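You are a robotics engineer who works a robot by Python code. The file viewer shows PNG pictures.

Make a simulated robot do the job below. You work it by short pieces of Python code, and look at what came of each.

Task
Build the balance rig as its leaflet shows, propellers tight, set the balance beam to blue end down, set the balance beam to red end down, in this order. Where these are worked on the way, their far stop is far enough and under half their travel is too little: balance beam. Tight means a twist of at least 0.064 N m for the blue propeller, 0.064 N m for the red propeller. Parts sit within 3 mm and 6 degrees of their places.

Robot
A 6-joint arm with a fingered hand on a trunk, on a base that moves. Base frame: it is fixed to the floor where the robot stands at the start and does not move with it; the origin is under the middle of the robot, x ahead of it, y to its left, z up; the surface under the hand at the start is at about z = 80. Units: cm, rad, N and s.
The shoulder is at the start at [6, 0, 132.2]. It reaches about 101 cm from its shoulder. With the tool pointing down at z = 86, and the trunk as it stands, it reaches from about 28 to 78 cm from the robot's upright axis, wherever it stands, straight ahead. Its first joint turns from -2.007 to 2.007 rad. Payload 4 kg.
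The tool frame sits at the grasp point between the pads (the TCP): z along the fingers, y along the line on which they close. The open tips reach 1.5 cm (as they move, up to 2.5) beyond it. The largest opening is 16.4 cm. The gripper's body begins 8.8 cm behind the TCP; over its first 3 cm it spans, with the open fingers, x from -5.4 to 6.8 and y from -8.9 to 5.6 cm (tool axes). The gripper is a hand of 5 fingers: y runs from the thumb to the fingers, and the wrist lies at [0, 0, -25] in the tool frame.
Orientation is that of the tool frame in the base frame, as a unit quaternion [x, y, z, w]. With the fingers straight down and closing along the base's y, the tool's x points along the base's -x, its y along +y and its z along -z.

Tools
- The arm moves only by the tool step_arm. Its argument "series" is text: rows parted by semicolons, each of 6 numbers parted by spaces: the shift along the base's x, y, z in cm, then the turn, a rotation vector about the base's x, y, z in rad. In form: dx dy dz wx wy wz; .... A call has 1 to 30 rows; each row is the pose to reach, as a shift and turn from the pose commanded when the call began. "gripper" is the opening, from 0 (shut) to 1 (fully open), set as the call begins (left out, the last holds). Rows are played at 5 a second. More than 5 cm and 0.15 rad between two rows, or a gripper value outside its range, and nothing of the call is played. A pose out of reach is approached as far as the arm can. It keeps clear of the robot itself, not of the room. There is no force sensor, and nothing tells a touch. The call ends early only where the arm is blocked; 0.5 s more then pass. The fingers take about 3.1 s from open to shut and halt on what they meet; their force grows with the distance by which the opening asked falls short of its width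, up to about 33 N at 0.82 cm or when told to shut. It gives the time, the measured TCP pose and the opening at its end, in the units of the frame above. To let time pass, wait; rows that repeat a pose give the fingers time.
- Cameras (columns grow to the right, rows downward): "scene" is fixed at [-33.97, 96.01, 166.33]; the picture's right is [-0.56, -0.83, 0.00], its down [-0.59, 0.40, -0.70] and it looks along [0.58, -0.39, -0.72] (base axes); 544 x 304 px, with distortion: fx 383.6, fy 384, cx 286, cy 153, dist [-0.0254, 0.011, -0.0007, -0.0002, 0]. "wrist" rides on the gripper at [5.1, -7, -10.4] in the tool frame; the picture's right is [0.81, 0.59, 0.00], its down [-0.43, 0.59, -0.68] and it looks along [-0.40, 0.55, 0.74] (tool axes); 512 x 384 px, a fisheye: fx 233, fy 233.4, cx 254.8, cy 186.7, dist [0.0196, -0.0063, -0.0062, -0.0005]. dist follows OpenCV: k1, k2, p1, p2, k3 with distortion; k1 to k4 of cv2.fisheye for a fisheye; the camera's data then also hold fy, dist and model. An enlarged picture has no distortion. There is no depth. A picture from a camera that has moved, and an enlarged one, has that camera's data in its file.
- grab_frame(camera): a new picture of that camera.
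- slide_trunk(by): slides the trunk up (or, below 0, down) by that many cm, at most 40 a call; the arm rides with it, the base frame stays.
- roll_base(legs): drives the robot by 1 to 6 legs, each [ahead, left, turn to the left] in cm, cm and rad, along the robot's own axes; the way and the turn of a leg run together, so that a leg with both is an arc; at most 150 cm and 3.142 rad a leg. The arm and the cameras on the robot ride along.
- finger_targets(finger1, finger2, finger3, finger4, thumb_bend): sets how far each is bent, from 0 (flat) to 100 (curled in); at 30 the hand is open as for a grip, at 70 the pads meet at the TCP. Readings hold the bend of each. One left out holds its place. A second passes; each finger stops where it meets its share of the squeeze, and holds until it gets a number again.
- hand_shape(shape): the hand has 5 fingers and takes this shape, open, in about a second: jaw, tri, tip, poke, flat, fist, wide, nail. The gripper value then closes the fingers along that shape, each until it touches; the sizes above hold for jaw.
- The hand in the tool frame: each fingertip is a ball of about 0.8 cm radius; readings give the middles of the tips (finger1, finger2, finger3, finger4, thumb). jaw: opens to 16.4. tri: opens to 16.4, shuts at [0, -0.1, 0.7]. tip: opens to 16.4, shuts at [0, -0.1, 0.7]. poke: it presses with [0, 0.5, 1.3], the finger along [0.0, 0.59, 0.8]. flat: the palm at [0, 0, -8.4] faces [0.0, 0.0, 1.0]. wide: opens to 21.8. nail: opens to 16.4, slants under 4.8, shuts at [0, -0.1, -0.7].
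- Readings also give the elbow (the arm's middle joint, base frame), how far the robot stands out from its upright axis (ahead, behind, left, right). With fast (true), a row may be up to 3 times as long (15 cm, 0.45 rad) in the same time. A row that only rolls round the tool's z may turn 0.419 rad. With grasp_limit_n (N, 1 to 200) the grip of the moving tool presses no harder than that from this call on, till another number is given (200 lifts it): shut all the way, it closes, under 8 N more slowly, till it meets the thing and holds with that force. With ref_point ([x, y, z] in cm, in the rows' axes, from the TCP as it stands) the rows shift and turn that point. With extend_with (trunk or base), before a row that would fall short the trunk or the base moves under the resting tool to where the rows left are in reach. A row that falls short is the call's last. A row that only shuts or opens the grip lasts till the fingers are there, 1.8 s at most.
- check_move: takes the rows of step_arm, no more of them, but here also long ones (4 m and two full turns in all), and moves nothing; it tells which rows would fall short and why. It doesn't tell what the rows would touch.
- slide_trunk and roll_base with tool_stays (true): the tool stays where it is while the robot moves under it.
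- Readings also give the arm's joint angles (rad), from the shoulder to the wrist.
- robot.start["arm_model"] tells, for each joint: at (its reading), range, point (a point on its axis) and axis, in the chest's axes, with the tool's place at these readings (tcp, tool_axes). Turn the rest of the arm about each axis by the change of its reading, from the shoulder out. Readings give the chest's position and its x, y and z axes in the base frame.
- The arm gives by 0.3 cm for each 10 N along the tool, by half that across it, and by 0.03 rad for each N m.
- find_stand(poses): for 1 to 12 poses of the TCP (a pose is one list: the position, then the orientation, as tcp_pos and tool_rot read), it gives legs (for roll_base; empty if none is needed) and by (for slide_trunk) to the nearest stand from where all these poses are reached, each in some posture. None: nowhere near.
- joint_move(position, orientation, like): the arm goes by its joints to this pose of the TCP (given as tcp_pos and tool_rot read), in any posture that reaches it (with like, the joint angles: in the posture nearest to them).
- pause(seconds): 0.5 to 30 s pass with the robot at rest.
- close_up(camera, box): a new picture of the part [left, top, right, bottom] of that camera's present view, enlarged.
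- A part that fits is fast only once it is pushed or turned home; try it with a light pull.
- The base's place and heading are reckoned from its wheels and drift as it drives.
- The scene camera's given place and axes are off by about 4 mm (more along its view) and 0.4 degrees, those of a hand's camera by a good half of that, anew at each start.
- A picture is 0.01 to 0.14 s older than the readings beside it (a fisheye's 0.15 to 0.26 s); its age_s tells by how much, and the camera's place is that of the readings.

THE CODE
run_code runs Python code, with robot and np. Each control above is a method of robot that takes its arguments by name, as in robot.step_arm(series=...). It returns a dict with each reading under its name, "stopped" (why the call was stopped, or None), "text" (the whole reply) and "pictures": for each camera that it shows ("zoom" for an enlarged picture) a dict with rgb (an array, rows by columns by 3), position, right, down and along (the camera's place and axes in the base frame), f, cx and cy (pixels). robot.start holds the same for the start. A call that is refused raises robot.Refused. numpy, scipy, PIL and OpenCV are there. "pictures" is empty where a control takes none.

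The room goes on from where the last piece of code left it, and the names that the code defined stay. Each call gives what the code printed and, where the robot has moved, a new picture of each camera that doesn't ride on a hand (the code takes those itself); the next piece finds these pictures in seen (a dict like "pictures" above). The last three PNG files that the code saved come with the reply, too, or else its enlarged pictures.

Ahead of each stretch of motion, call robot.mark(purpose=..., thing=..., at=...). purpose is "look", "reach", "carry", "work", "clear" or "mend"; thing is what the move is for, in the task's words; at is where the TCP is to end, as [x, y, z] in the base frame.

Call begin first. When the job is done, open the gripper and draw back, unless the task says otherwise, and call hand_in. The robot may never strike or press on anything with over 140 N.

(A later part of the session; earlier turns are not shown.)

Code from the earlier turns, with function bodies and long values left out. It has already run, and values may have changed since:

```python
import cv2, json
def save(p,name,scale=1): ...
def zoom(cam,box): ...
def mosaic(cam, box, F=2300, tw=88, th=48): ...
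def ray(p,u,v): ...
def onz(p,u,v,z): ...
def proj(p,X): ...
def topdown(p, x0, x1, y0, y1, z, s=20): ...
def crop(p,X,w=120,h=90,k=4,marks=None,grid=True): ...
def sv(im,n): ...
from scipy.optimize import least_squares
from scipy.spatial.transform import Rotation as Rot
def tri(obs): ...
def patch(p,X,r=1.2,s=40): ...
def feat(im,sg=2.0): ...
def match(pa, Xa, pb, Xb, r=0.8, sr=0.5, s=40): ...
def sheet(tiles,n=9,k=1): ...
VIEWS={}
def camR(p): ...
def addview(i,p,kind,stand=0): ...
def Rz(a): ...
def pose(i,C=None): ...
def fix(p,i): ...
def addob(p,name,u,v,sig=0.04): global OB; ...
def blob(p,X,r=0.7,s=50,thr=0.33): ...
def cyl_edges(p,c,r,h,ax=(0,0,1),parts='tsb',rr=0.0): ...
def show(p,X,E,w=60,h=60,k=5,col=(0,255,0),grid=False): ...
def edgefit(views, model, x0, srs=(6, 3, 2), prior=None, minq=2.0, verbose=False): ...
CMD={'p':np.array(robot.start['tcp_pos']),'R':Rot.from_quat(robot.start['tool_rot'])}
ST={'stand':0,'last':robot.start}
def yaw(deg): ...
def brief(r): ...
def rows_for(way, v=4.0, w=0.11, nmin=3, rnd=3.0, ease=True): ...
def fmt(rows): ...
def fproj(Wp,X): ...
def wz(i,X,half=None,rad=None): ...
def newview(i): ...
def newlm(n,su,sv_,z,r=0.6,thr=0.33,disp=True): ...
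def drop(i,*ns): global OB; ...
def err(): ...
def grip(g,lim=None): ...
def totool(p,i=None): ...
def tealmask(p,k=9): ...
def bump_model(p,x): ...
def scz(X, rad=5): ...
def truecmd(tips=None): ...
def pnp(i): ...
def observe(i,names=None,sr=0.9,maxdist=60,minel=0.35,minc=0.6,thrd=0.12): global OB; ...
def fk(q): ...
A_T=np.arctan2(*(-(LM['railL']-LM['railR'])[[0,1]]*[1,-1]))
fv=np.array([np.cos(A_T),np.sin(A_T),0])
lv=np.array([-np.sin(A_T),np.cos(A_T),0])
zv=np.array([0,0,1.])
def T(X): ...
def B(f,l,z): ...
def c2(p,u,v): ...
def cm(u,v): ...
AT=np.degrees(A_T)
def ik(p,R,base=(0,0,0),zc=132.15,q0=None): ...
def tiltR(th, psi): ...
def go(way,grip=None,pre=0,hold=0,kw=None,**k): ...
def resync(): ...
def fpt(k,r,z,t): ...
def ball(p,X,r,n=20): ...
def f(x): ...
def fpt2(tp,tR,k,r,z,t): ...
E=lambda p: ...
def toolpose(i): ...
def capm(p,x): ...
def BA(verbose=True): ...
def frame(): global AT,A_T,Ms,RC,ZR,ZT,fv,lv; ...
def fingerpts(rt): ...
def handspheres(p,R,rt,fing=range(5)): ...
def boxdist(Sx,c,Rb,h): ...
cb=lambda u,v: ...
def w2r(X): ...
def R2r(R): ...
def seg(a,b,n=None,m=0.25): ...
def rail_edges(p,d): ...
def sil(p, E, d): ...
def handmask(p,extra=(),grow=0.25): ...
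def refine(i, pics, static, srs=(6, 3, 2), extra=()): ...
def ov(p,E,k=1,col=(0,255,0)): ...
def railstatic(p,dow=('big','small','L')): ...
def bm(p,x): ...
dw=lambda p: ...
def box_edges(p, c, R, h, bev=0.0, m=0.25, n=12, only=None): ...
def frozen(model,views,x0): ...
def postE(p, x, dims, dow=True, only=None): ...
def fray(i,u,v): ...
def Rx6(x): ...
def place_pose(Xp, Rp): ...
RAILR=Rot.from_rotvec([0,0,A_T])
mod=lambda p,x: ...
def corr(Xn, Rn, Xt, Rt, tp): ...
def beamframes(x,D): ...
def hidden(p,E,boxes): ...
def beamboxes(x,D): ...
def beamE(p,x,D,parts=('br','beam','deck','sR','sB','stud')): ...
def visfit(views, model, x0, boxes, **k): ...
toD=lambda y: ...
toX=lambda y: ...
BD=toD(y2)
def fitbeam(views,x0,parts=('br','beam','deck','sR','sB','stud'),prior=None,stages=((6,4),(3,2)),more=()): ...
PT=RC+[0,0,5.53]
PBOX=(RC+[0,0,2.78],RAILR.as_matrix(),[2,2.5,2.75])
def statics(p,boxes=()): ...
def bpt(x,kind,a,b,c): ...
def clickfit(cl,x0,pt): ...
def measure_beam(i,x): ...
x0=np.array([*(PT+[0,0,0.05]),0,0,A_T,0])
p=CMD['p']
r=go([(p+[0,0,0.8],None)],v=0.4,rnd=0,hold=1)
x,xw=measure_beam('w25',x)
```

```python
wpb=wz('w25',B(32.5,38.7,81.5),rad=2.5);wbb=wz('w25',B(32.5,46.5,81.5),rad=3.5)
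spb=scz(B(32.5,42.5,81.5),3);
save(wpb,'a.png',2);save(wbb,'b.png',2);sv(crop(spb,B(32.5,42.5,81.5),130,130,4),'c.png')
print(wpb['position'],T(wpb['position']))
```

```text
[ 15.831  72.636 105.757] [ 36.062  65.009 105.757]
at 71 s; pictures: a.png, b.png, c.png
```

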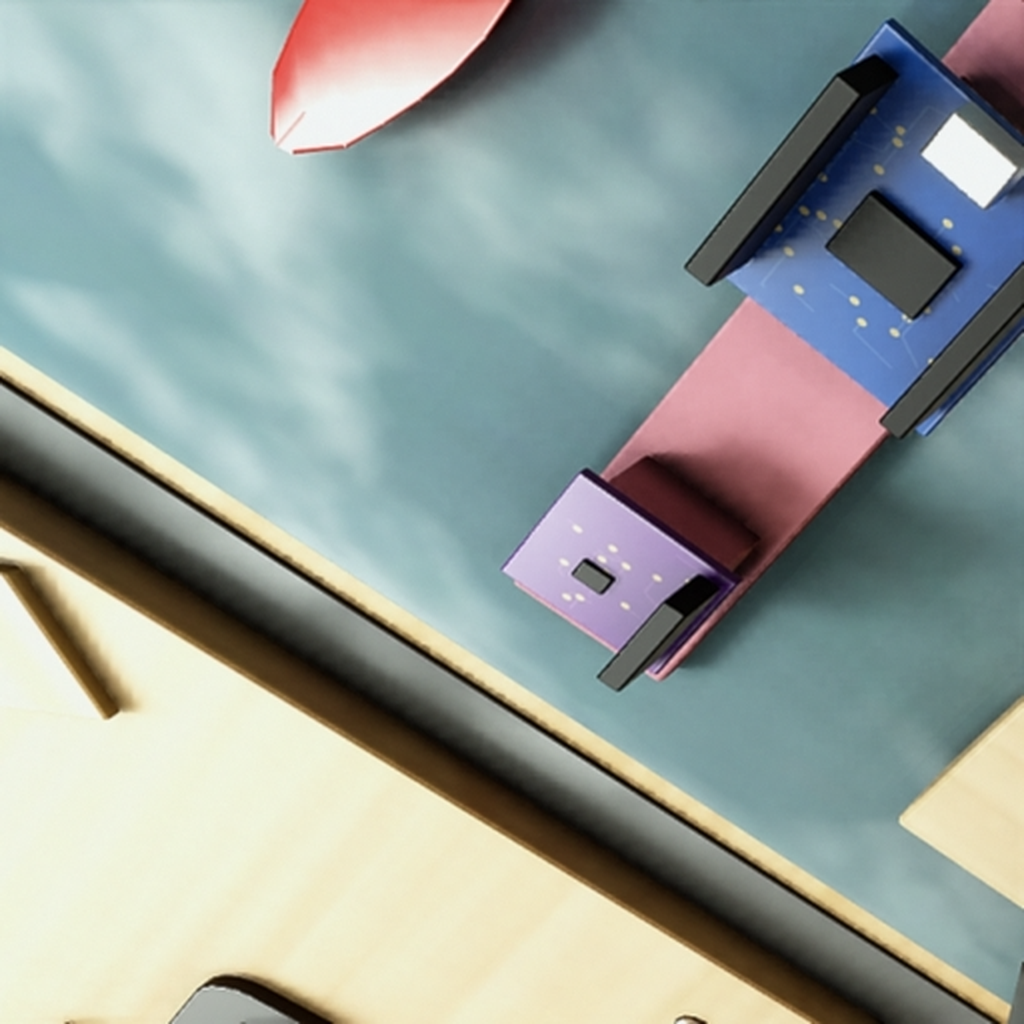

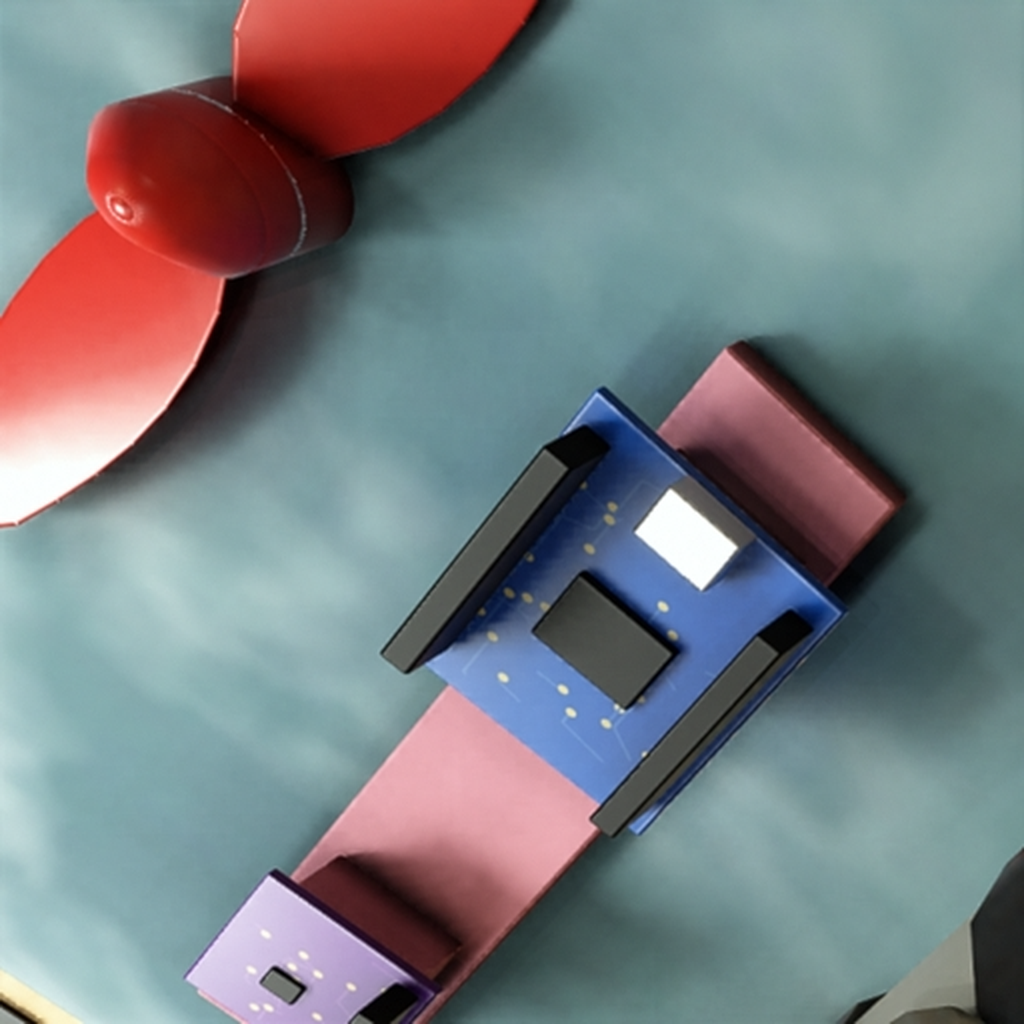

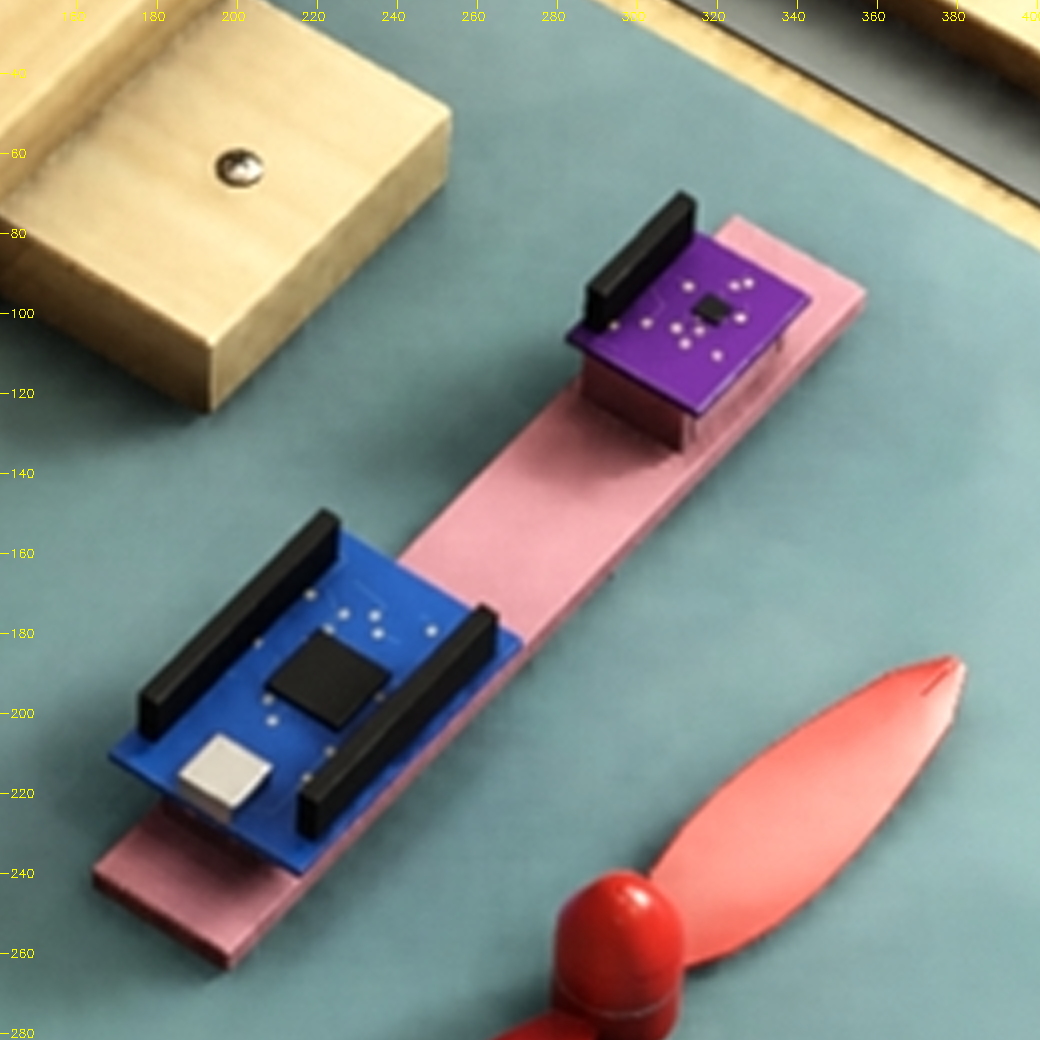

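```python
c=proj(spb,B(32.5,42.5,81.5));sx0=round(c[0]-130);sy0=round(c[1]-130)
cs=lambda u,v:(spb,sx0+(u-1.5)/4,sy0+(v-1.5)/4)
PP={}
for n,a,b in [('p FL',c2(wpb,584,474),cs(697,410)),('p FR',c2(wpb,502,570),cs(811,294)),('p BL',c2(wpb,735,590),cs(567,337)),('p hdr top BR',c2(wpb,618,691),cs(682,190)),('p hdr top FL',c2(wpb,668,601),cs(603,297)),
 ('b FL',c2(wbb,600,392),cs(300,868)),('b BL',c2(wbb,843,615),cs(108,753)),('b hdrF top FL',c2(wbb,545,446),cs(317,805)),('b hdrF top FR',c2(wbb,381,654),cs(498,613)),('b hdrB top BR',c2(wbb,612,837),cs(324,509))]:
    X,res=tri([a,b]);PP[n]=X;print(n,T(X),res)
def brdboxes(x,D):
    R=Rx6(x).as_matrix();c=np.array(x[:3])   # c: middle of the board's top face
    o=[(c-R[:,2]*D['t']/2,R,[D['hf'],D['hl'],D['t']/2])]
    for s_ in D['sides']: o.append((c+R@[s_*D['ef'],0,D['eh']/2],R,[D['ew'],D['el'],D['eh']/2]))
    return o
def brdE(p,x,D,n=14):
    E=[]
    for b in brdboxes(x,D): E+=box_edges(p,*b,only='sil',n=n,m=0.1)
    return [e for e in E if np.linalg.norm(e[-1]-e[0])>0.13]
BRD={}
for nm,D,c0,views in [('p',dict(t=.16,hf=1.05,hl=1.2,ef=.8,ew=.127,el=1.0,eh=.85,sides=(1,)),(PP['p FR']+PP['p BL'])/2,[wpb,spb]),('b',dict(t=.16,hf=1.4,hl=2.15,ef=1.15,ew=.127,el=1.8,eh=.85,sides=(1,-1)),(PP['b FL']+PP['b BL'])/2-2.15*lv,[wbb,spb])]:
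    ks=['t','hf','hl','ef','ew','el','eh'];mk=lambda y:{**D,**dict(zip(ks,y[4:]))};mx=lambda y:[y[0],y[1],y[2],0,0,y[3]]
    y,m2=visfit(views,lambda p,y:brdE(p,mx(y),mk(y)),[*c0,A_T]+[D[k] for k in ks],lambda y:brdboxes(mx(y),mk(y)),stages=((3,2),(2,1.5)),prior=[1,1,1,.1,.01,.3,.3,.3,.03,.3,.3])
    BRD[nm]=(np.array(mx(y)),mk(y));print(nm,T(y[:3]),np.degrees(y[3])-AT,{k:np.round(v,2) for k,v in mk(y).items()})
    sv(np.hstack([show(views[0],y[:3],m2(views[0],y),175,175,2),show(spb,y[:3],m2(spb,y),70,70,5)]),'a.png' if nm=='p' else 'b.png')
```

```text
p FL [31.887 39.767 81.414] [0.038 0.038]
p FR [31.86  37.403 81.422] [0.04 0.04]
p BL [33.829 39.72  81.393] [0.027 0.027]
p hdr top BR [33.716 37.564 82.165] [0.032 0.032]
p hdr top FL [33.473 39.555 82.159] [0.028 0.028]
b FL [31.477 48.275 81.452] [0.047 0.047]
b BL [34.228 48.296 81.45 ] [0.011 0.011]
b hdrF top FL [31.549 47.876 82.209] [0.018 0.018]
b hdrF top FR [31.563 44.341 82.245] [0.028 0.028]
b hdrB top BR [34.115 44.305 82.184] [0.019 0.019]
p [32.872 38.599 81.513] 0.45837604733403836 {'t': np.float64(0.16), 'hf': np.float64(1.02), 'hl': np.float64(1.13), 'ef': np.float64(0.7), 'ew': np.float64(0.14), 'el': np.float64(0.97), 'eh': np.float64(0.74), 'sides': array([1])}
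b [32.829 46.122 81.507] 0.08337009321634525 {'t': np.float64(0.14), 'hf': np.float64(1.38), 'hl': np.float64(2.13), 'ef': np.float64(1.15), 'ew': np.float64(0.14), 'el': np.float64(1.78), 'eh': np.float64(0.76), 'sides': array([ 1, -1])}
at 71 s; pictures: a.png, b.png
```

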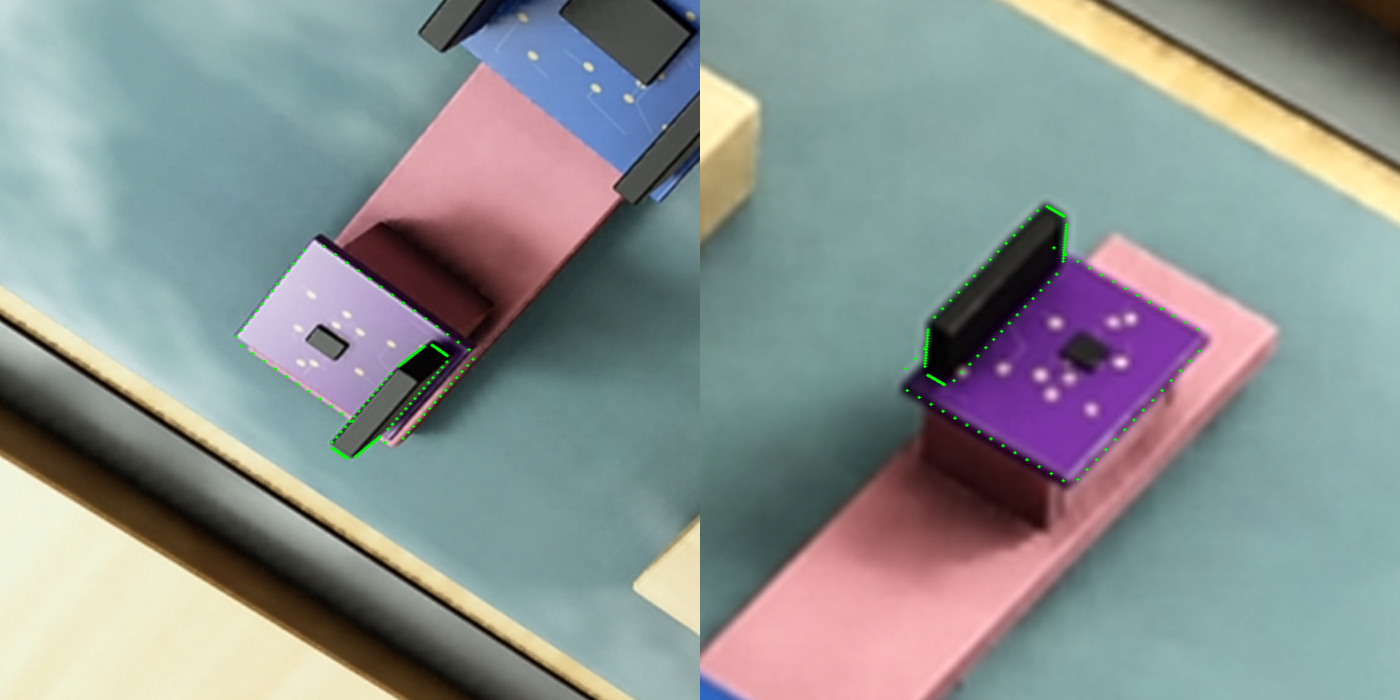

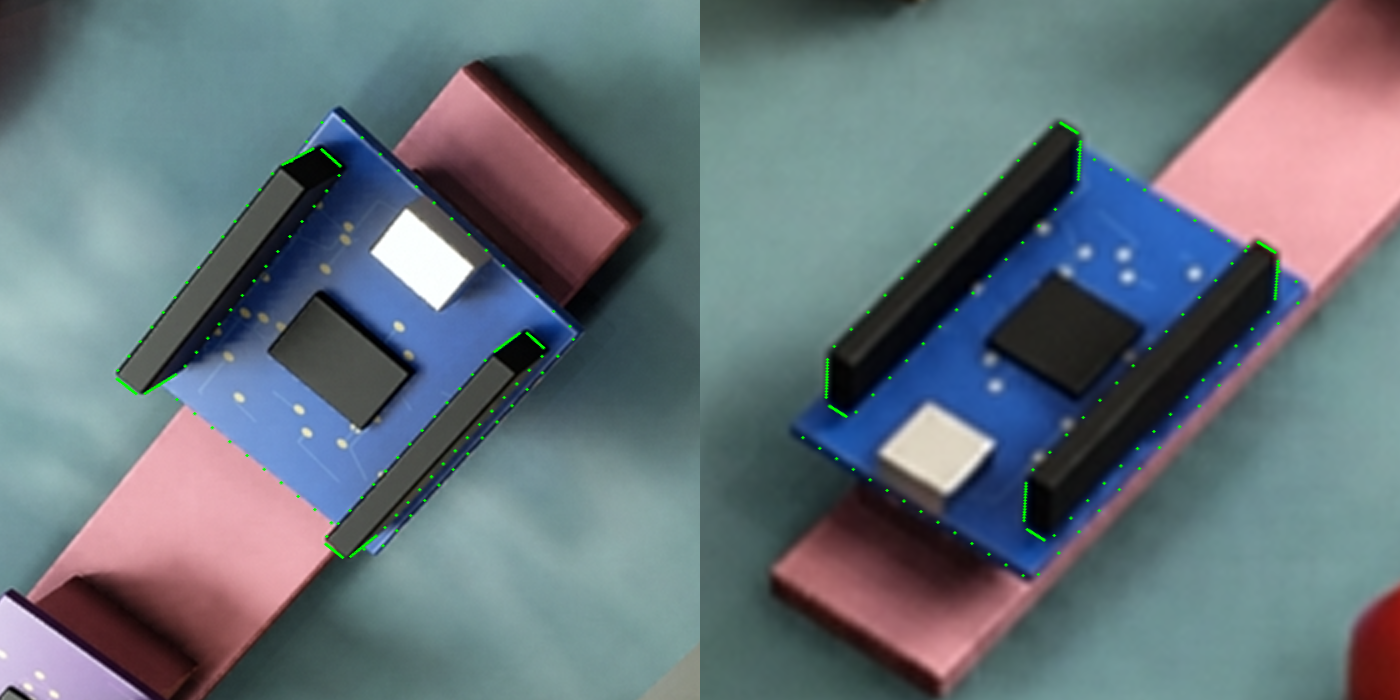

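```python
BRD['p'][1].update(hf=1.0,hl=1.19,ef=.74,ew=.13,el=1.0,eh=.75);BRD['p'][0][:3]=B(32.85,38.58,81.45);BRD['p'][0][5]=A_T
BRD['b'][1].update(t=.16,hf=1.4,hl=2.15,ef=1.15,ew=.13,el=1.79,eh=.75);BRD['b'][0][2]=81.46
PV=PT+[0,0,BD['hp']]+0.02*fv
def Rt(deg): return Rot.from_rotvec(-np.radians(deg)*fv)
tp,tR=toolpose('w25');arm=tp-[0,0,0.12]-PV;p0=CMD['p']-[0,0,0.2];Rc=CMD['R']
way=[(p0+Rt(a).apply(arm)-arm,Rt(a)*Rc) for a in (1,7,14,20.3)]
robot.mark(purpose='work',thing='balance beam',at=way[-1][0].round(1).tolist())
r=go(way,v=1.0,w=0.045,rnd=0,hold=2);print(r['fingertips'])
def beam_angle(th0,extra=(),show_=True):
    x0=np.array([*(PT+0.02*fv),0,0,A_T,np.radians(th0)]);Rb,P,Rm=beamframes(x0,BD)
    V=[handmask(scz(P+Rm[:,1]*d,5),extra,grow=.1) for d in (13,-13,0)]
    x,m2=fitbeam(V,x0,parts=('beam','deck','stud'),prior=[.001]*6+[1],stages=((10,6),(4,2)),more=[PBOX])
    if show_: sv(np.vstack([ov(V[0],m2(V[0],x),1.6),ov(V[1],m2(V[1],x),1.6)]),'a.png')
    print('beam angle',np.degrees(x[6]));return np.degrees(x[6])
newview('w26');ST['wv']='w26'
th=beam_angle(20)
```

```text
t 73.7 tcp [24.08, 70.15, 95.02] err [-0.015  0.104  0.178] [ 2.276 -3.219 -0.052] open 4.2 stopped None
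  q [-1.361, 1.016, 0.0, 1.443, -0.194, 1.004, 1.208] bend [27.0, 61.0, 61.0, 17.0, 59.0] chest [3.07, 19.27, 132.03]
[[8.92, -2.87, 0.59], [1.68, 2.12, 0.62], [-1.75, 2.12, 0.59], [-10.0, -3.27, 0.03], [0.04, -2.79, 0.6]]
beam angle 19.563904539878738
at 74 s; pictures: scene, a.png
```

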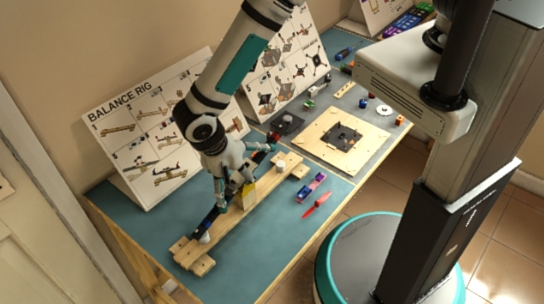

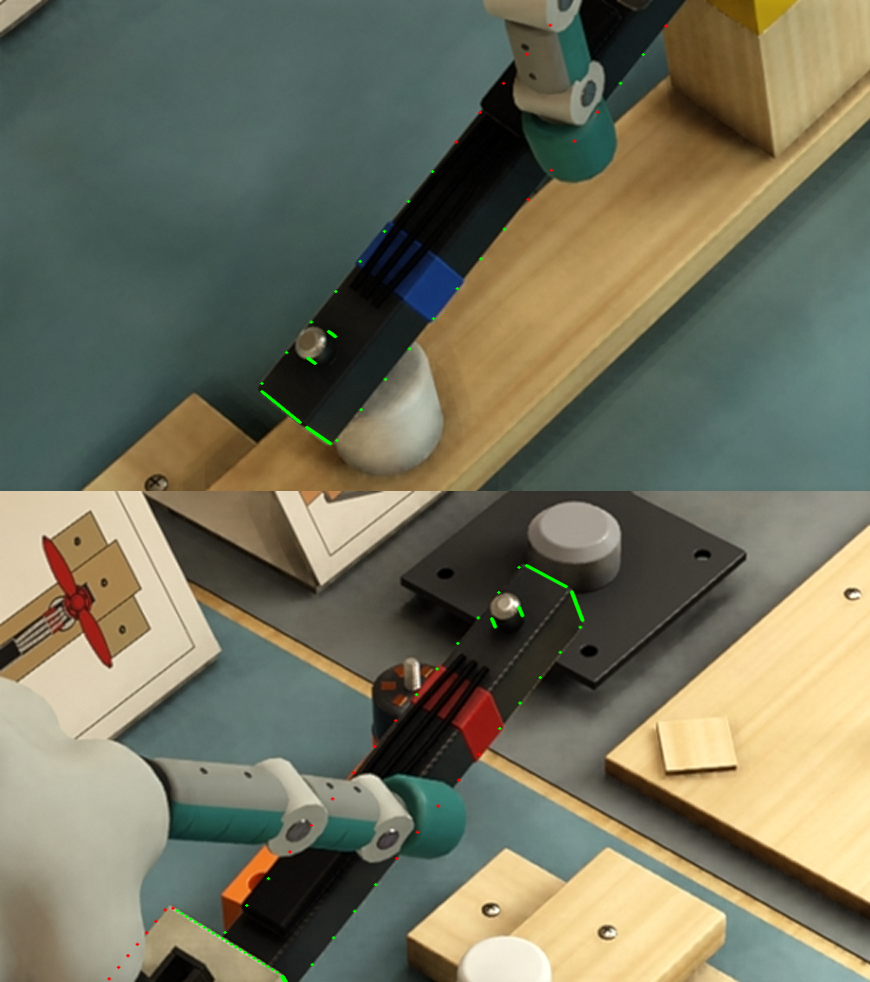

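```python
psT=AT-90;RT0=yaw(psT);nb=Rt(20).apply(zv)
robot.mark(purpose='clear',thing='balance beam',at=B(34,58,99).round(1).tolist())
p=CMD['p']
r=go([(p+4.8*nb,None),(w2r(B(34,58,99.5)),R2r(Rt(10)*RT0))],grip=0.39,pre=1,v=3,rnd=2);print(r['fingertips'])
xp,Dp=BRD['p'];tg=xp[:3]+0.18*fv
robot.mark(purpose='reach',thing='purple board',at=(tg+[0,0,0.75]).round(1).tolist())
r=go([(w2r(tg-1.5*fv+[0,0,9]),R2r(RT0)),(w2r(tg+[0,0,4.2]),None)],grip=0.26,v=3.5,rnd=3,hold=2);print(r['fingertips'])
newview('w27');ST['wv']='w27';sv(observe('w27'),'c.png');tp,tR=toolpose('w27');print(tp,tg,(tR*RT0.inv()).as_rotvec())
save(dict(rgb=VIEWS['w27']['rgb']),'b.png',2)
th=beam_angle(20)
```

```text
t 77.4 tcp [15.71, 64.97, 99.51] err [-0.207 -0.167  0.01 ] [ 3.545 -5.142  2.269] open 6.39 stopped None
  q [-1.461, 0.7, 0.0, 1.888, -0.11, 0.712, 1.258] bend [0.0, 54.0, 54.0, 0.0, 54.0] chest [3.01, 19.15, 132.12]
[[11.23, -3.71, -1.04], [2.29, 3.35, 0.68], [-2.39, 3.14, 0.61], [-11.14, -3.52, -0.9], [0.04, -4.08, 0.75]]
Traceback (most recent call last):
  File "code67", line 8, in <module>
    r=go([(w2r(tg-1.5*fv+[0,0,9]),R2r(RT0)),(w2r(tg+[0,0,4.2]),None)],grip=0.26,v=3.5,rnd=3,hold=2);print(r['fingertips'])
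  File "code29", line 8, in go
    assert c['text'].startswith('every row is in reach'),c['text']
           ~~~~~~~~~~~~~~~~~~~~^^^^^^^^^^^^^^^^^^^^^^^^^
AssertionError: would fall short: row 8, 9, 10, 11, 12 (row 8: the arm can't take that pose from this posture; short by 2.3 cm and 0.017 rad; another posture of the arm reaches the last pose; with extend_with the robot looks for a place from which the rows are in reach)
fingertips at the last pose, as now bent (base frame): [[13.8, 56.0, 86.8], [23.0, 49.5, 85.0], [24.3, 44.9, 85.1], [20.3, 34.6, 86.5], [16.7, 45.1, 84.9]]
at 77 s; pictures: scene
```

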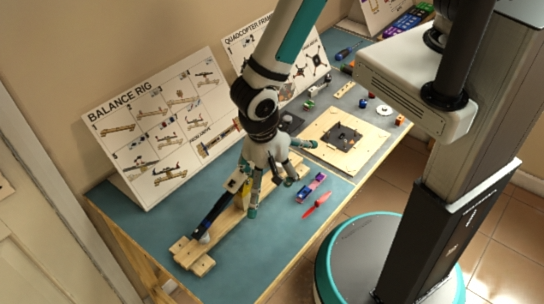

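```python
def base_now(): 
    c=ST['last']['chest position'];return (c[0],c[1],0),c[2]
def trace(way,**k):
    rows,_,_=rows_for(way,**k);b,zc=base_now();q=ST['last']['joint angles']
    for j,rw in enumerate(rows):
        qq,e=ik(CMD['p']+rw[:3],Rot.from_rotvec(rw[3:])*CMD['R'],b,zc,q[6]);print(j+1,T(CMD['p']+rw[:3]).round(1),qq,round(e,2))
    print(robot.check_move(series=fmt(rows))['text'])
trace([(w2r(tg-1.5*fv+[0,0,9]),R2r(RT0)),(w2r(tg+[0,0,4.2]),None)],v=3.5,rnd=3)
trace([(w2r(B(33,50,92)),R2r(RT0)),(w2r(tg+[0,0,6]),None),(w2r(tg+[0,0,0.7]),None)],v=3.5,rnd=2)
```

```text
1 [33.9 57.1 99.2] [-1.451  0.707  1.899 -0.103  0.695  1.244] 0.0
2 [33.6 54.8 98.1] [-1.434  0.687  1.982 -0.106  0.611  1.233] 0.0
3 [33.2 51.8 96.7] [-1.407  0.669  2.086 -0.11   0.499  1.214] 0.0
4 [32.8 48.8 95.3] [-1.375  0.661  2.182 -0.115  0.386  1.193] 0.0
5 [32.5 45.8 93.9] [-1.338  0.664  2.27  -0.124  0.27   1.168] 0.0
6 [32.1 42.8 92.5] [-1.293  0.679  2.35  -0.142  0.15   1.143] 0.0
7 [31.8 40.  91.1] [-1.241  0.711  2.414 -0.264  0.032  1.213] 0.0
8 [32.1 38.5 88.8] [-1.196  0.788  2.412  0.012 -0.056  0.893] 0.0
9 [32.8 38.4 86.4] [-1.174  0.868  2.366 -0.001 -0.091  0.883] 0.0
10 [33.  38.4 85.7] [-1.168  0.895  2.349 -0.    -0.1    0.876] 0.0
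would fall short: row 8, 9, 10 (row 8: the arm can't take that pose from this posture; short by 2.3 cm and 0.017 rad; another posture of the arm reaches the last pose; with extend_with the robot looks for a place from which the rows are in reach)
fingertips at the last pose, as now bent (base frame): [[13.8, 56.0, 86.8], [23.0, 49.5, 85.0], [24.3, 44.9, 85.1], [20.3, 34.6, 86.5], [16.7, 45.1, 84.9]]
1 [33.9 57.3 99. ] [-1.452  0.711  1.895 -0.101  0.689  1.243] 0.0
2 [33.7 55.7 97.5] [-1.435  0.706  1.966 -0.094  0.59   1.224] 0.0
3 [33.4 53.3 95.3] [-1.407  0.709  2.061 -0.077  0.444  1.186] 0.0
4 [33.1 51.  93.1] [-1.374  0.727  2.146 -0.04   0.294  1.121] 0.0
5 [33.  48.3 91.4] [-1.336  0.747  2.215  0.002  0.182  1.043] 0.0
6 [33.  45.3 90.2] [-1.293  0.765  2.273  0.003  0.106  0.998] 0.0
7 [33.  42.2 89. ] [-1.243  0.79   2.325  0.008  0.029  0.944] 0.0
8 [33.  39.4 87.7] [-1.188  0.827  2.364 -0.002 -0.047  0.899] 0.0
9 [33.  38.4 85.1] [-1.168  0.912  2.339 -0.    -0.108  0.876] 0.0
10 [33.  38.4 82.9] [-1.168  0.986  2.297 -0.    -0.139  0.876] 0.0
11 [33.  38.4 82.2] [-1.168  1.01   2.283 -0.    -0.149  0.876] 0.0
every row is in reach
fingertips at the last pose, as now bent (base frame): [[13.8, 56.0, 83.3], [23.0, 49.5, 81.5], [24.3, 44.9, 81.6], [20.3, 34.6, 83.0], [16.7, 45.1, 81.4]]
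at 77 s; pictures: scene
```

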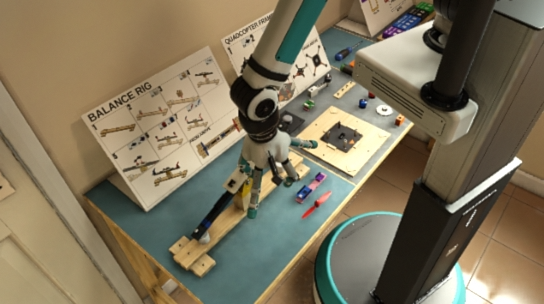

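```python
r=go([(w2r(B(33,50,92)),R2r(RT0)),(w2r(tg+[0,0,6.5]),None),(w2r(tg+[0,0,3.8]),None)],grip=0.26,v=3.5,rnd=2,hold=2);print(r['fingertips'])
newview('w27');ST['wv']='w27';sv(observe('w27'),'c.png');tp,tR=toolpose('w27');print(tp,tg,(tR*RT0.inv()).as_rotvec())
th=beam_angle(20,show_=False)
w=handmask(wz('w27',xp[:3],rad=2.5),grow=.1)
def fitbrd(views,x0,D,prior=None,stages=((4,3),(2,1.5))):
    return visfit(views,lambda p,x:brdE(p,x,D),x0,lambda x:brdboxes(x,D),stages=stages,prior=prior)
ks=['hf','hl','ef','ew','el','eh'];mk=lambda y:{**Dp,**dict(zip(ks,y[4:]))};mx=lambda y:[y[0],y[1],y[2],0,0,y[3]]
y,m2=visfit([w,spb],lambda p,y:brdE(p,mx(y),mk(y)),[*xp[:3],A_T]+[Dp[k] for k in ks],lambda y:brdboxes(mx(y),mk(y)),stages=((3,2),(1.5,1.5)),prior=[1,1,1,.1,.05,.05,.05,.02,.05,.05])
print(T(y[:3]),y[3]-A_T,y[4:])
sv(ov(w,m2(w,y),2),'a.png');save(dict(rgb=VIEWS['w27']['rgb']),'b.png',2)
```

```text
t 79.9 tcp [20.67, 46.01, 85.45] err [ 0.098 -0.248  0.2  ] [ 1.605 -1.194  2.114] open 4.27 stopped None
  q [-1.171, 0.895, 0.0, 2.356, -0.002, -0.113, 0.88] bend [0.0, 60.0, 60.0, 0.0, 59.0] chest [3.08, 19.17, 132.24]
[[11.23, -3.71, -1.04], [1.67, 2.35, 0.64], [-1.72, 2.45, 0.61], [-11.32, -3.66, -1.17], [0.03, -2.99, 0.63]]
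pnp w27 [ 0.02   0.039 -0.041] [-0.293 -0.537  0.068] {'bp1': 0.02, 'jsB': 0.02, 'jsF': 0.0, 'jsL': 0.01}
[20.499 46.409 85.491] [20.532 46.452 81.45 ] [-0.001  0.     0.003]
beam angle 19.462972689981562
[32.802 38.624 81.564] 0.010154870996193222 [0.988 1.145 0.764 0.14  0.989 0.744]
at 80 s; pictures: scene, c.png, a.png, b.png
```

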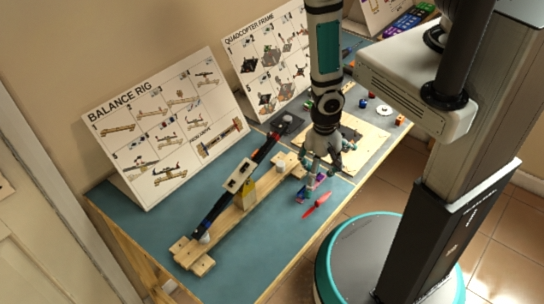

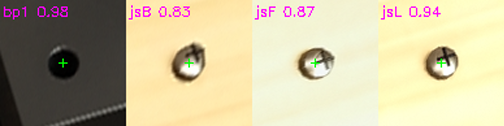

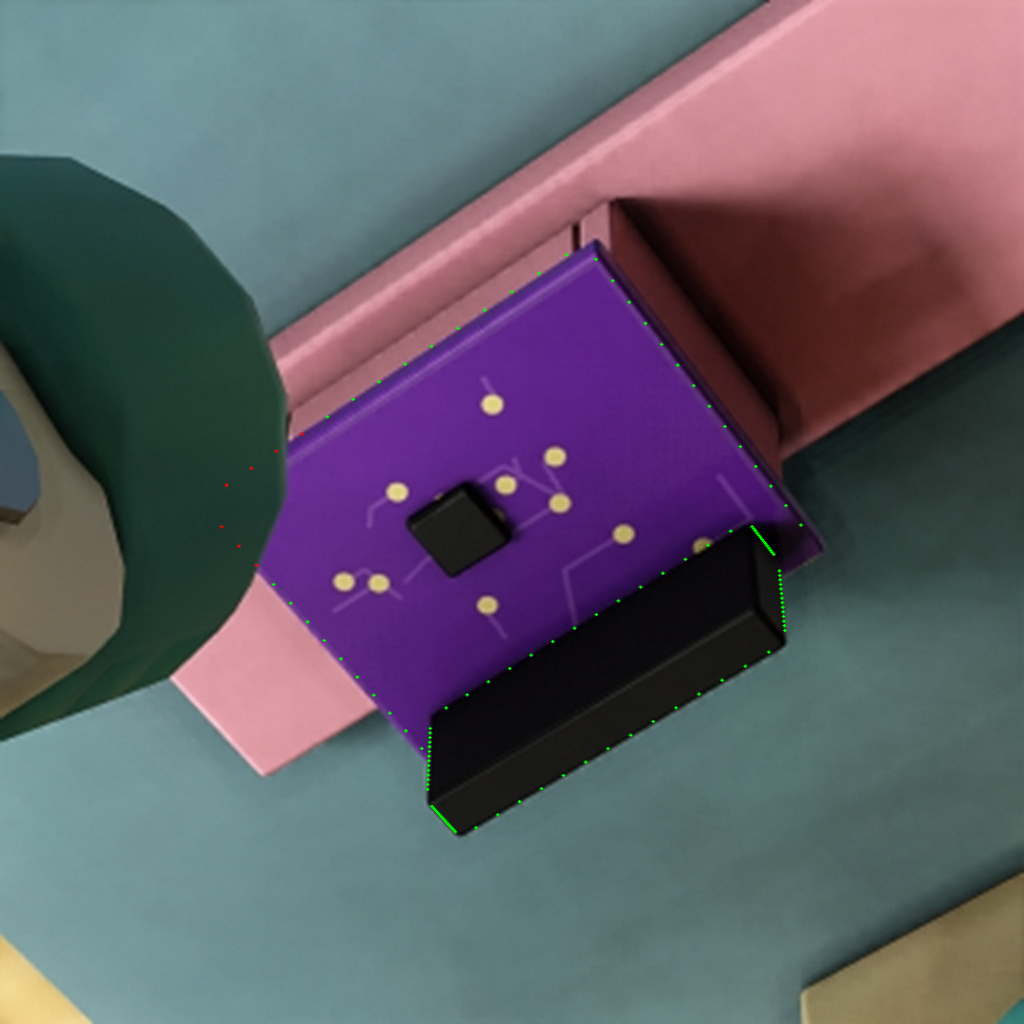

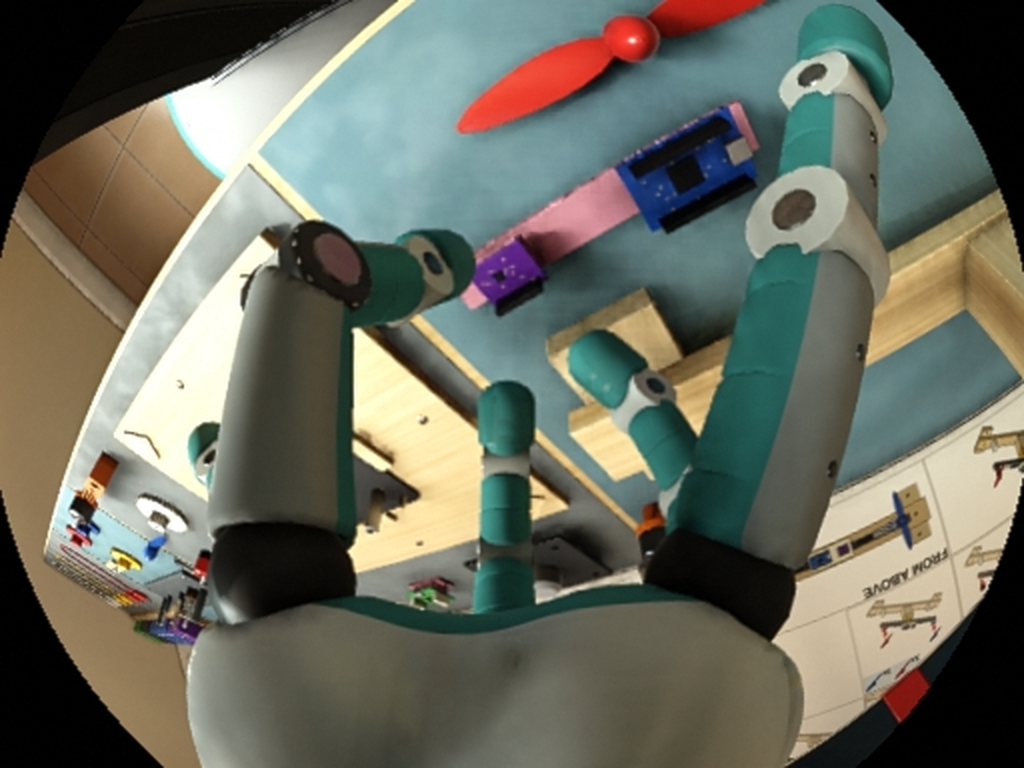

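```python
W27=w;XP0=np.array(mx(y));XP0[2]=81.52
tgt=np.array([*XP0[:2],82.24])+0.2*fv
p1=CMD['p']+tgt-tp
r=go([(p1+[0,0,1.5],None),(p1,None)],v=1.0,rnd=0.5,hold=2,kw=dict(grasp_limit_n=20))
newview('w28');ST['wv']='w28';im=observe('w28');tp,tR=toolpose('w28');print(tp,tgt)
w=handmask(wz('w28',xp[:3],rad=2.5),grow=.1)
x,m2=fitbrd([w],XP0,Dp,prior=[1,1,1,.003,.003,1]);print(tR.inv().apply(x[:3]-tp),x[3:])
sv(ov(w,m2(w,x),2),'a.png')
```

```text
t 81.4 tcp [20.7, 46.36, 81.97] err [ 0.134  0.024 -0.029] [ 1.605 -1.194  2.114] open 4.27 stopped None
  q [-1.171, 1.007, 0.0, 2.286, 0.0, -0.155, 0.88] bend [0.0, 60.0, 60.0, 0.0, 59.0] chest [3.08, 19.19, 132.24]
pnp w28 [-0.079 -0.009 -0.069] [-0.089  0.568  0.357] {'jsB': 0.02, 'jsF': 0.0, 'jsL': 0.01}
[20.535 46.537 82.083] [20.492 46.486 82.24 ]
[-0.013 -0.202  0.523] [0.003 0.001 0.299]
at 81 s; pictures: scene, a.png
```

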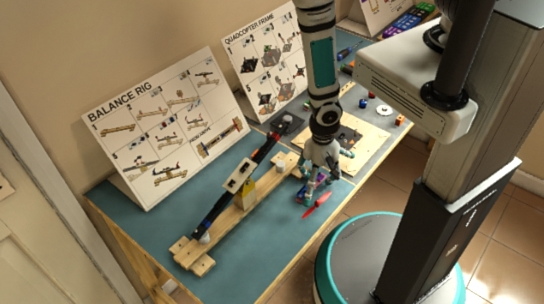

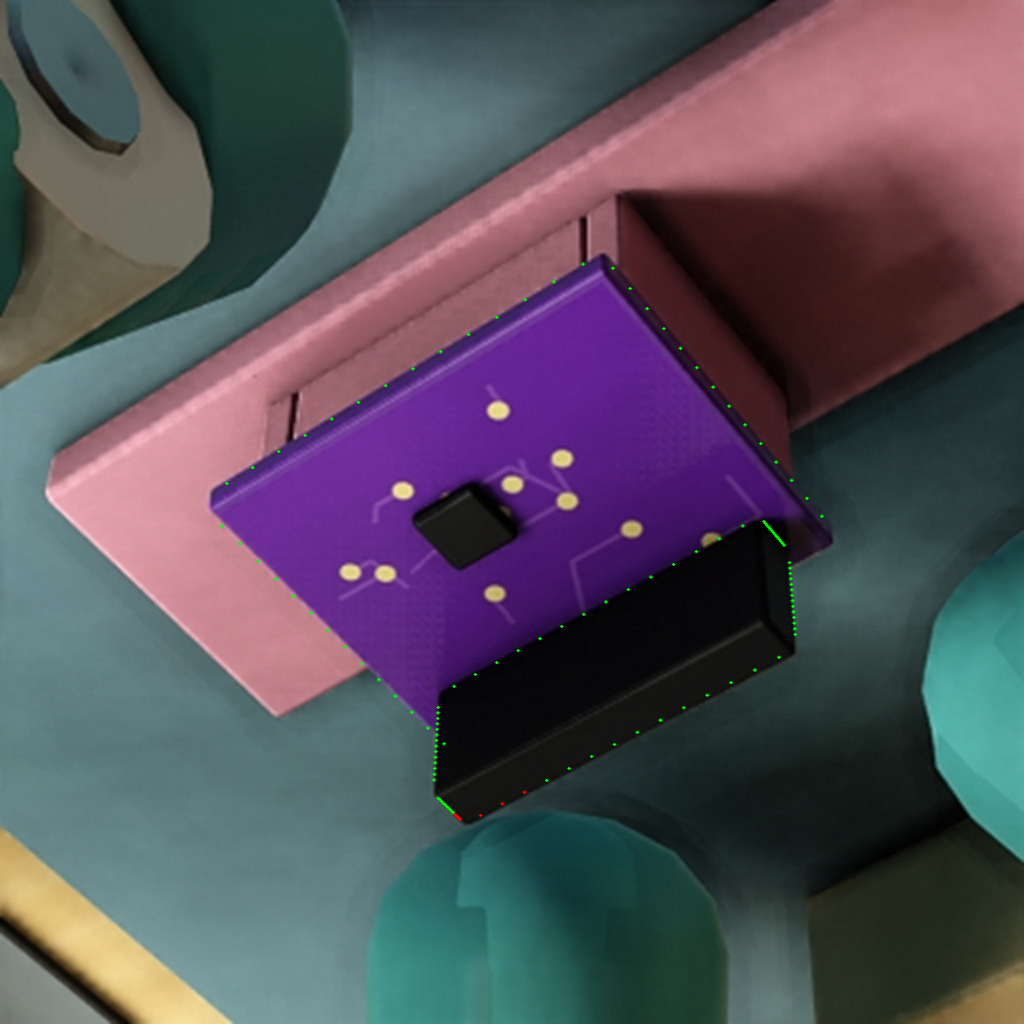

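```python
W28=w
d27=[(491,404),(555,456),(505,484),(559,503),(623,534),(397,492),(344,581),(379,583),(487,605)]
d28=[(498,410),(561,458),(512,484),(567,501),(631,529),(402,491),(350,572),(385,573),(494,593)]
dS=[(716,355),(685,343),(699,331),(676,327),(646,322),(741,317),(748,283),(735,285),(688,286)]
def dotc(p,u,v,r):
    im=p['rgb'].astype(float);g=im[...,1]+im[...,0]-im[...,2]*0.8
    for _ in range(3):
        yy,xx=np.mgrid[max(int(v-r),0):int(v+r)+2,max(int(u-r),0):int(u+r)+2];a=g[yy,xx];m=np.hypot(xx-u,yy-v)<=r
        a=np.clip(a-(a[m].min()+0.5*(a[m].max()-a[m].min())),0,None)*m;u=(a*xx).sum()/a.sum();v=(a*yy).sum()/a.sum()
    return u,v
DX=[]
for a,b,c in zip(d27,d28,dS):
    o=[(W27,*dotc(*c2(W27,*a),8)),(W28,*dotc(*c2(W28,*b),8)),(spb,*dotc(*cs(*c),2.5))];X,res=tri(o);DX.append(X);print(T(X),res)
zt=np.mean([X[2] for X in DX]);print(zt)
cor=[onz(*c2(W28,*q),zt) for q in [(602,272),(210,507),(831,546)]];print([T(c) for c in cor])
cen=(cor[1]+cor[2])/2;el=(cor[0]-cor[1]);print(T(cen),np.linalg.norm(el),np.linalg.norm(cor[0]-cor[2]),np.degrees(np.arctan2(-el[0],el[1]))-AT)
print(tR.inv().apply(cen-tp))
```

```text
[32.168 38.981 81.574] [0.015 0.021 0.012]
[32.578 39.062 81.57 ] [0.016 0.021 0.011]
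[32.566 38.773 81.563] [0.015 0.023 0.016]
[32.794 38.938 81.587] [0.016 0.02  0.01 ]
[33.11  39.103 81.602] [0.016 0.02  0.013]
[32.285 38.315 81.575] [0.016 0.019 0.007]
[32.539 37.785 81.565] [0.015 0.02  0.012]
[32.635 37.932 81.584] [0.015 0.022 0.017]
[33.062 38.299 81.581] [0.016 0.018 0.008]
81.57796900177462
[array([31.843, 39.841, 81.578]), array([31.833, 37.491, 81.578]), array([33.812, 39.845, 81.578])]
[32.823 38.668 81.578] 2.349832826015708 1.9686837609816876 -0.2455276069735497
[ 0.008 -0.234  0.506]
at 81 s; pictures: none, as the robot has not moved
```

```python
DOTS={'p':np.array([np.r_[T(onz(W28,*dotc(*c2(W28,*b),8),zt)-cen)[:2],0] for b in d28])}
Dp.update(hf=.99,hl=1.18,ef=.755,ew=.127,el=.99,eh=.72,t=.16)
def dotfit(p,nm,x0,prior=None,sr=0.14):
    x=np.array(x0,float);D=DOTS[nm];sc=p['f']/((x[:3]-p['position'])@p['along'])
    pts=lambda x:x[:3]+Rx6(x).apply(D)
    # coarse: shift the whole pattern to the brightest match
    im=p['rgb'].astype(np.float32);g=im[...,1]+im[...,0]-0.8*im[...,2];g=cv2.GaussianBlur(g,(0,0),0.03*sc)-cv2.GaussianBlur(g,(0,0),0.12*sc)
    U=proj(p,pts(x));best=None;R=int(0.6*sc)
    for du in range(-R,R+1,2):
        for dv in range(-R,R+1,2):
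            q=np.clip((U+[du,dv]).round().astype(int),0,511);s_=np.clip(g[q[:,1],q[:,0]],0,40).sum()
            if best is None or s_>best[0]: best=(s_,du,dv)
    U=U+best[1:];O=np.array([dotc(p,u,v,sr*sc*0.8) for u,v in U]);ok=np.array([g[int(v+.5),int(u+.5)]>12 for u,v in O])
    return O,ok
def brdpose(views,nm,x0,prior=(1,1,1,.2,.2,.3),extra_edges=True):
    D=BRD[nm][1];p=views[0];O,ok=dotfit(p,nm,x0);x0=np.array(x0,float);sc=p['f']/((x0[:3]-p['position'])@p['along'])
    def f(x):
        r=((proj(p,x[:3]+Rx6(x).apply(DOTS[nm]))-O)[ok]/sc/0.004).ravel();return np.r_[r/np.sqrt(np.sqrt(1+r**2)),(x-x0)/np.array(prior)]
    s_=least_squares(f,x0,x_scale='jac');x=s_.x;print(' dots',ok.sum(),'rms',np.sqrt((s_.fun[:-6]**2).mean()).round(2),x)
    return x
r=go([(CMD['p']+[0,0,0.22],None)],nmin=1)
r=robot.finger_targets(finger1=0,finger2=70,finger3=70,finger4=0,thumb_bend=70);brief(r);print(r['fingertips'])
newview('w29');ST['wv']='w29';im=observe('w29');tp,tR=toolpose('w29');print(tp)
w=handmask(wz('w29',cen,rad=2.5),grow=.05)
x=brdpose([w],'p',[*cen,0,0,A_T]);print(tR.inv().apply(x[:3]-tp))
sv(ov(w,brdE(w,x,Dp)+[x[:3]+Rx6(x).apply(DOTS['p'])],2),'a.png')
```

```text
t 81.9 tcp [20.65, 46.42, 82.35] err [0.084 0.084 0.131] [ 1.605 -1.194  2.114] open 4.27 stopped None
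  q [-1.169, 1.0, 0.0, 2.292, -0.002, -0.154, 0.878] bend [0.0, 60.0, 60.0, 0.0, 59.0] chest [3.09, 19.18, 132.24]
t 83.2 tcp [20.5, 46.21, 82.34] err [-0.066 -0.126  0.121] [0.    0.    2.114] open 10.09 stopped None
  q [-1.171, 0.998, 0.0, 2.293, -0.003, -0.152, 0.883] bend [0.0, 62.0, 62.0, 0.0, 70.0] chest [3.01, 19.04, 132.17]
[[11.23, -3.57, -1.13], [1.03, 1.74, 1.12], [-1.05, 1.69, 0.98], [-11.72, -3.85, -1.47], [-0.07, -1.41, 0.98]]
pnp w29 [0.035 0.06  0.038] [-0.311 -2.389  2.346] {'bp1': 0.01, 'jsB': 0.02, 'jsF': 0.01, 'jsL': 0.0}
[20.538 46.479 82.303]
 dots 9 rms 0.72 [20.579 46.498 81.502 -0.013  0.026  0.286]
[0.009 0.044 0.801]
at 83 s; pictures: scene, a.png
```

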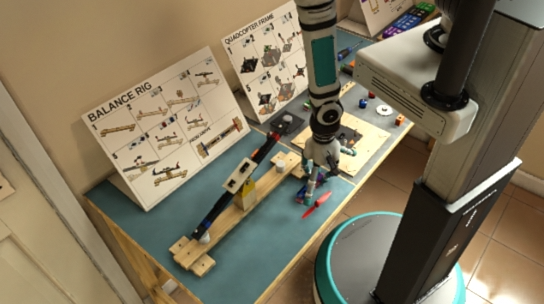

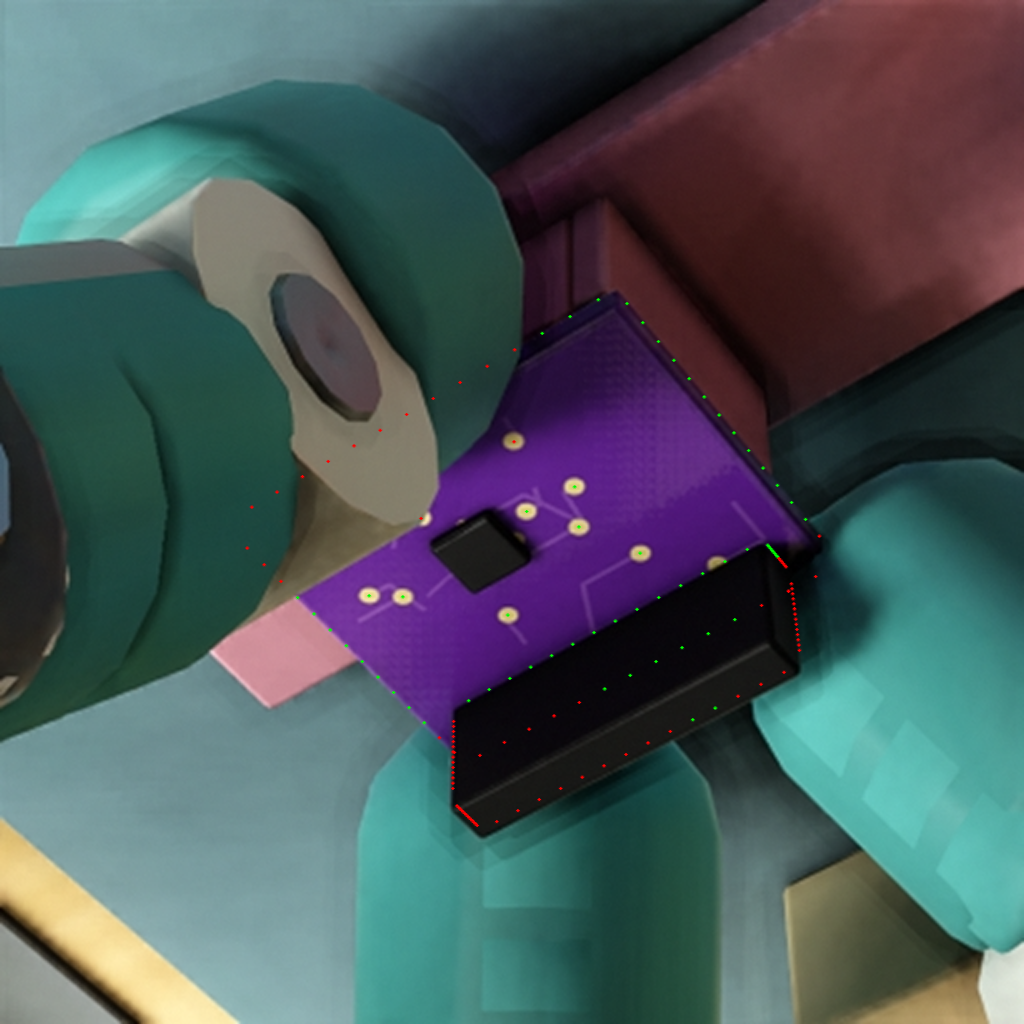

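```python
def socket(nm,th):  # middle of the socket's floor (the deck's top) and the beam's turn
    R=Rt(th)*RAILR;return PV+R.apply([0,BD['sBl'] if nm=='p' else BD['sRl'],BD['d1']]),R
robot.mark(purpose='carry',thing='purple board',at=(socket('p',20)[0]+1.9*nb).round(1).tolist())
r=go([(CMD['p']+[0,0,3.2],None)],v=0.8,hold=1);print(r['fingertips'])
newview('w30');ST['wv']='w30';im=observe('w30');tp,tR=toolpose('w30');print(tp)
w=handmask(wz('w30',tp-[0,0,.8],rad=2.5),grow=.05)
x=brdpose([w],'p',[*(tp-[0,0,.8]),0,0,A_T]);print(tR.inv().apply(x[:3]-tp))
sv(ov(w,brdE(w,x,Dp)+[x[:3]+Rx6(x).apply(DOTS['p'])],2),'a.png')
s=scz(tp-[0,0,2],3);sv(crop(s,tp-[0,0,2],130,110,4),'b.png')
```

```text
t 84.7 tcp [20.6, 46.35, 85.48] err [0.034 0.014 0.061] [ 4.814 -3.581  2.114] open 10.13 stopped None
  q [-1.175, 0.895, 0.0, 2.356, 0.014, -0.119, 0.867] bend [0.0, 67.0, 66.0, 0.0, 70.0] chest [3.14, 19.14, 132.2]
[[11.23, -3.57, -1.13], [1.03, 0.63, 0.9], [-1.26, 0.58, 0.94], [-11.72, -3.85, -1.47], [-0.08, -0.9, 0.78]]
pnp w30 [-0.023  0.069 -0.049] [0.225 1.808 1.294] {'bp1': 0.01, 'jsB': 0.02, 'jsF': 0.0, 'jsL': 0.01}
[20.528 46.539 85.376]
 dots 9 rms 3.85 [21.404 46.069 83.883 -0.158 -0.118  0.311]
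[-0.707  0.694  1.495]
at 85 s; pictures: scene, a.png, b.png
```

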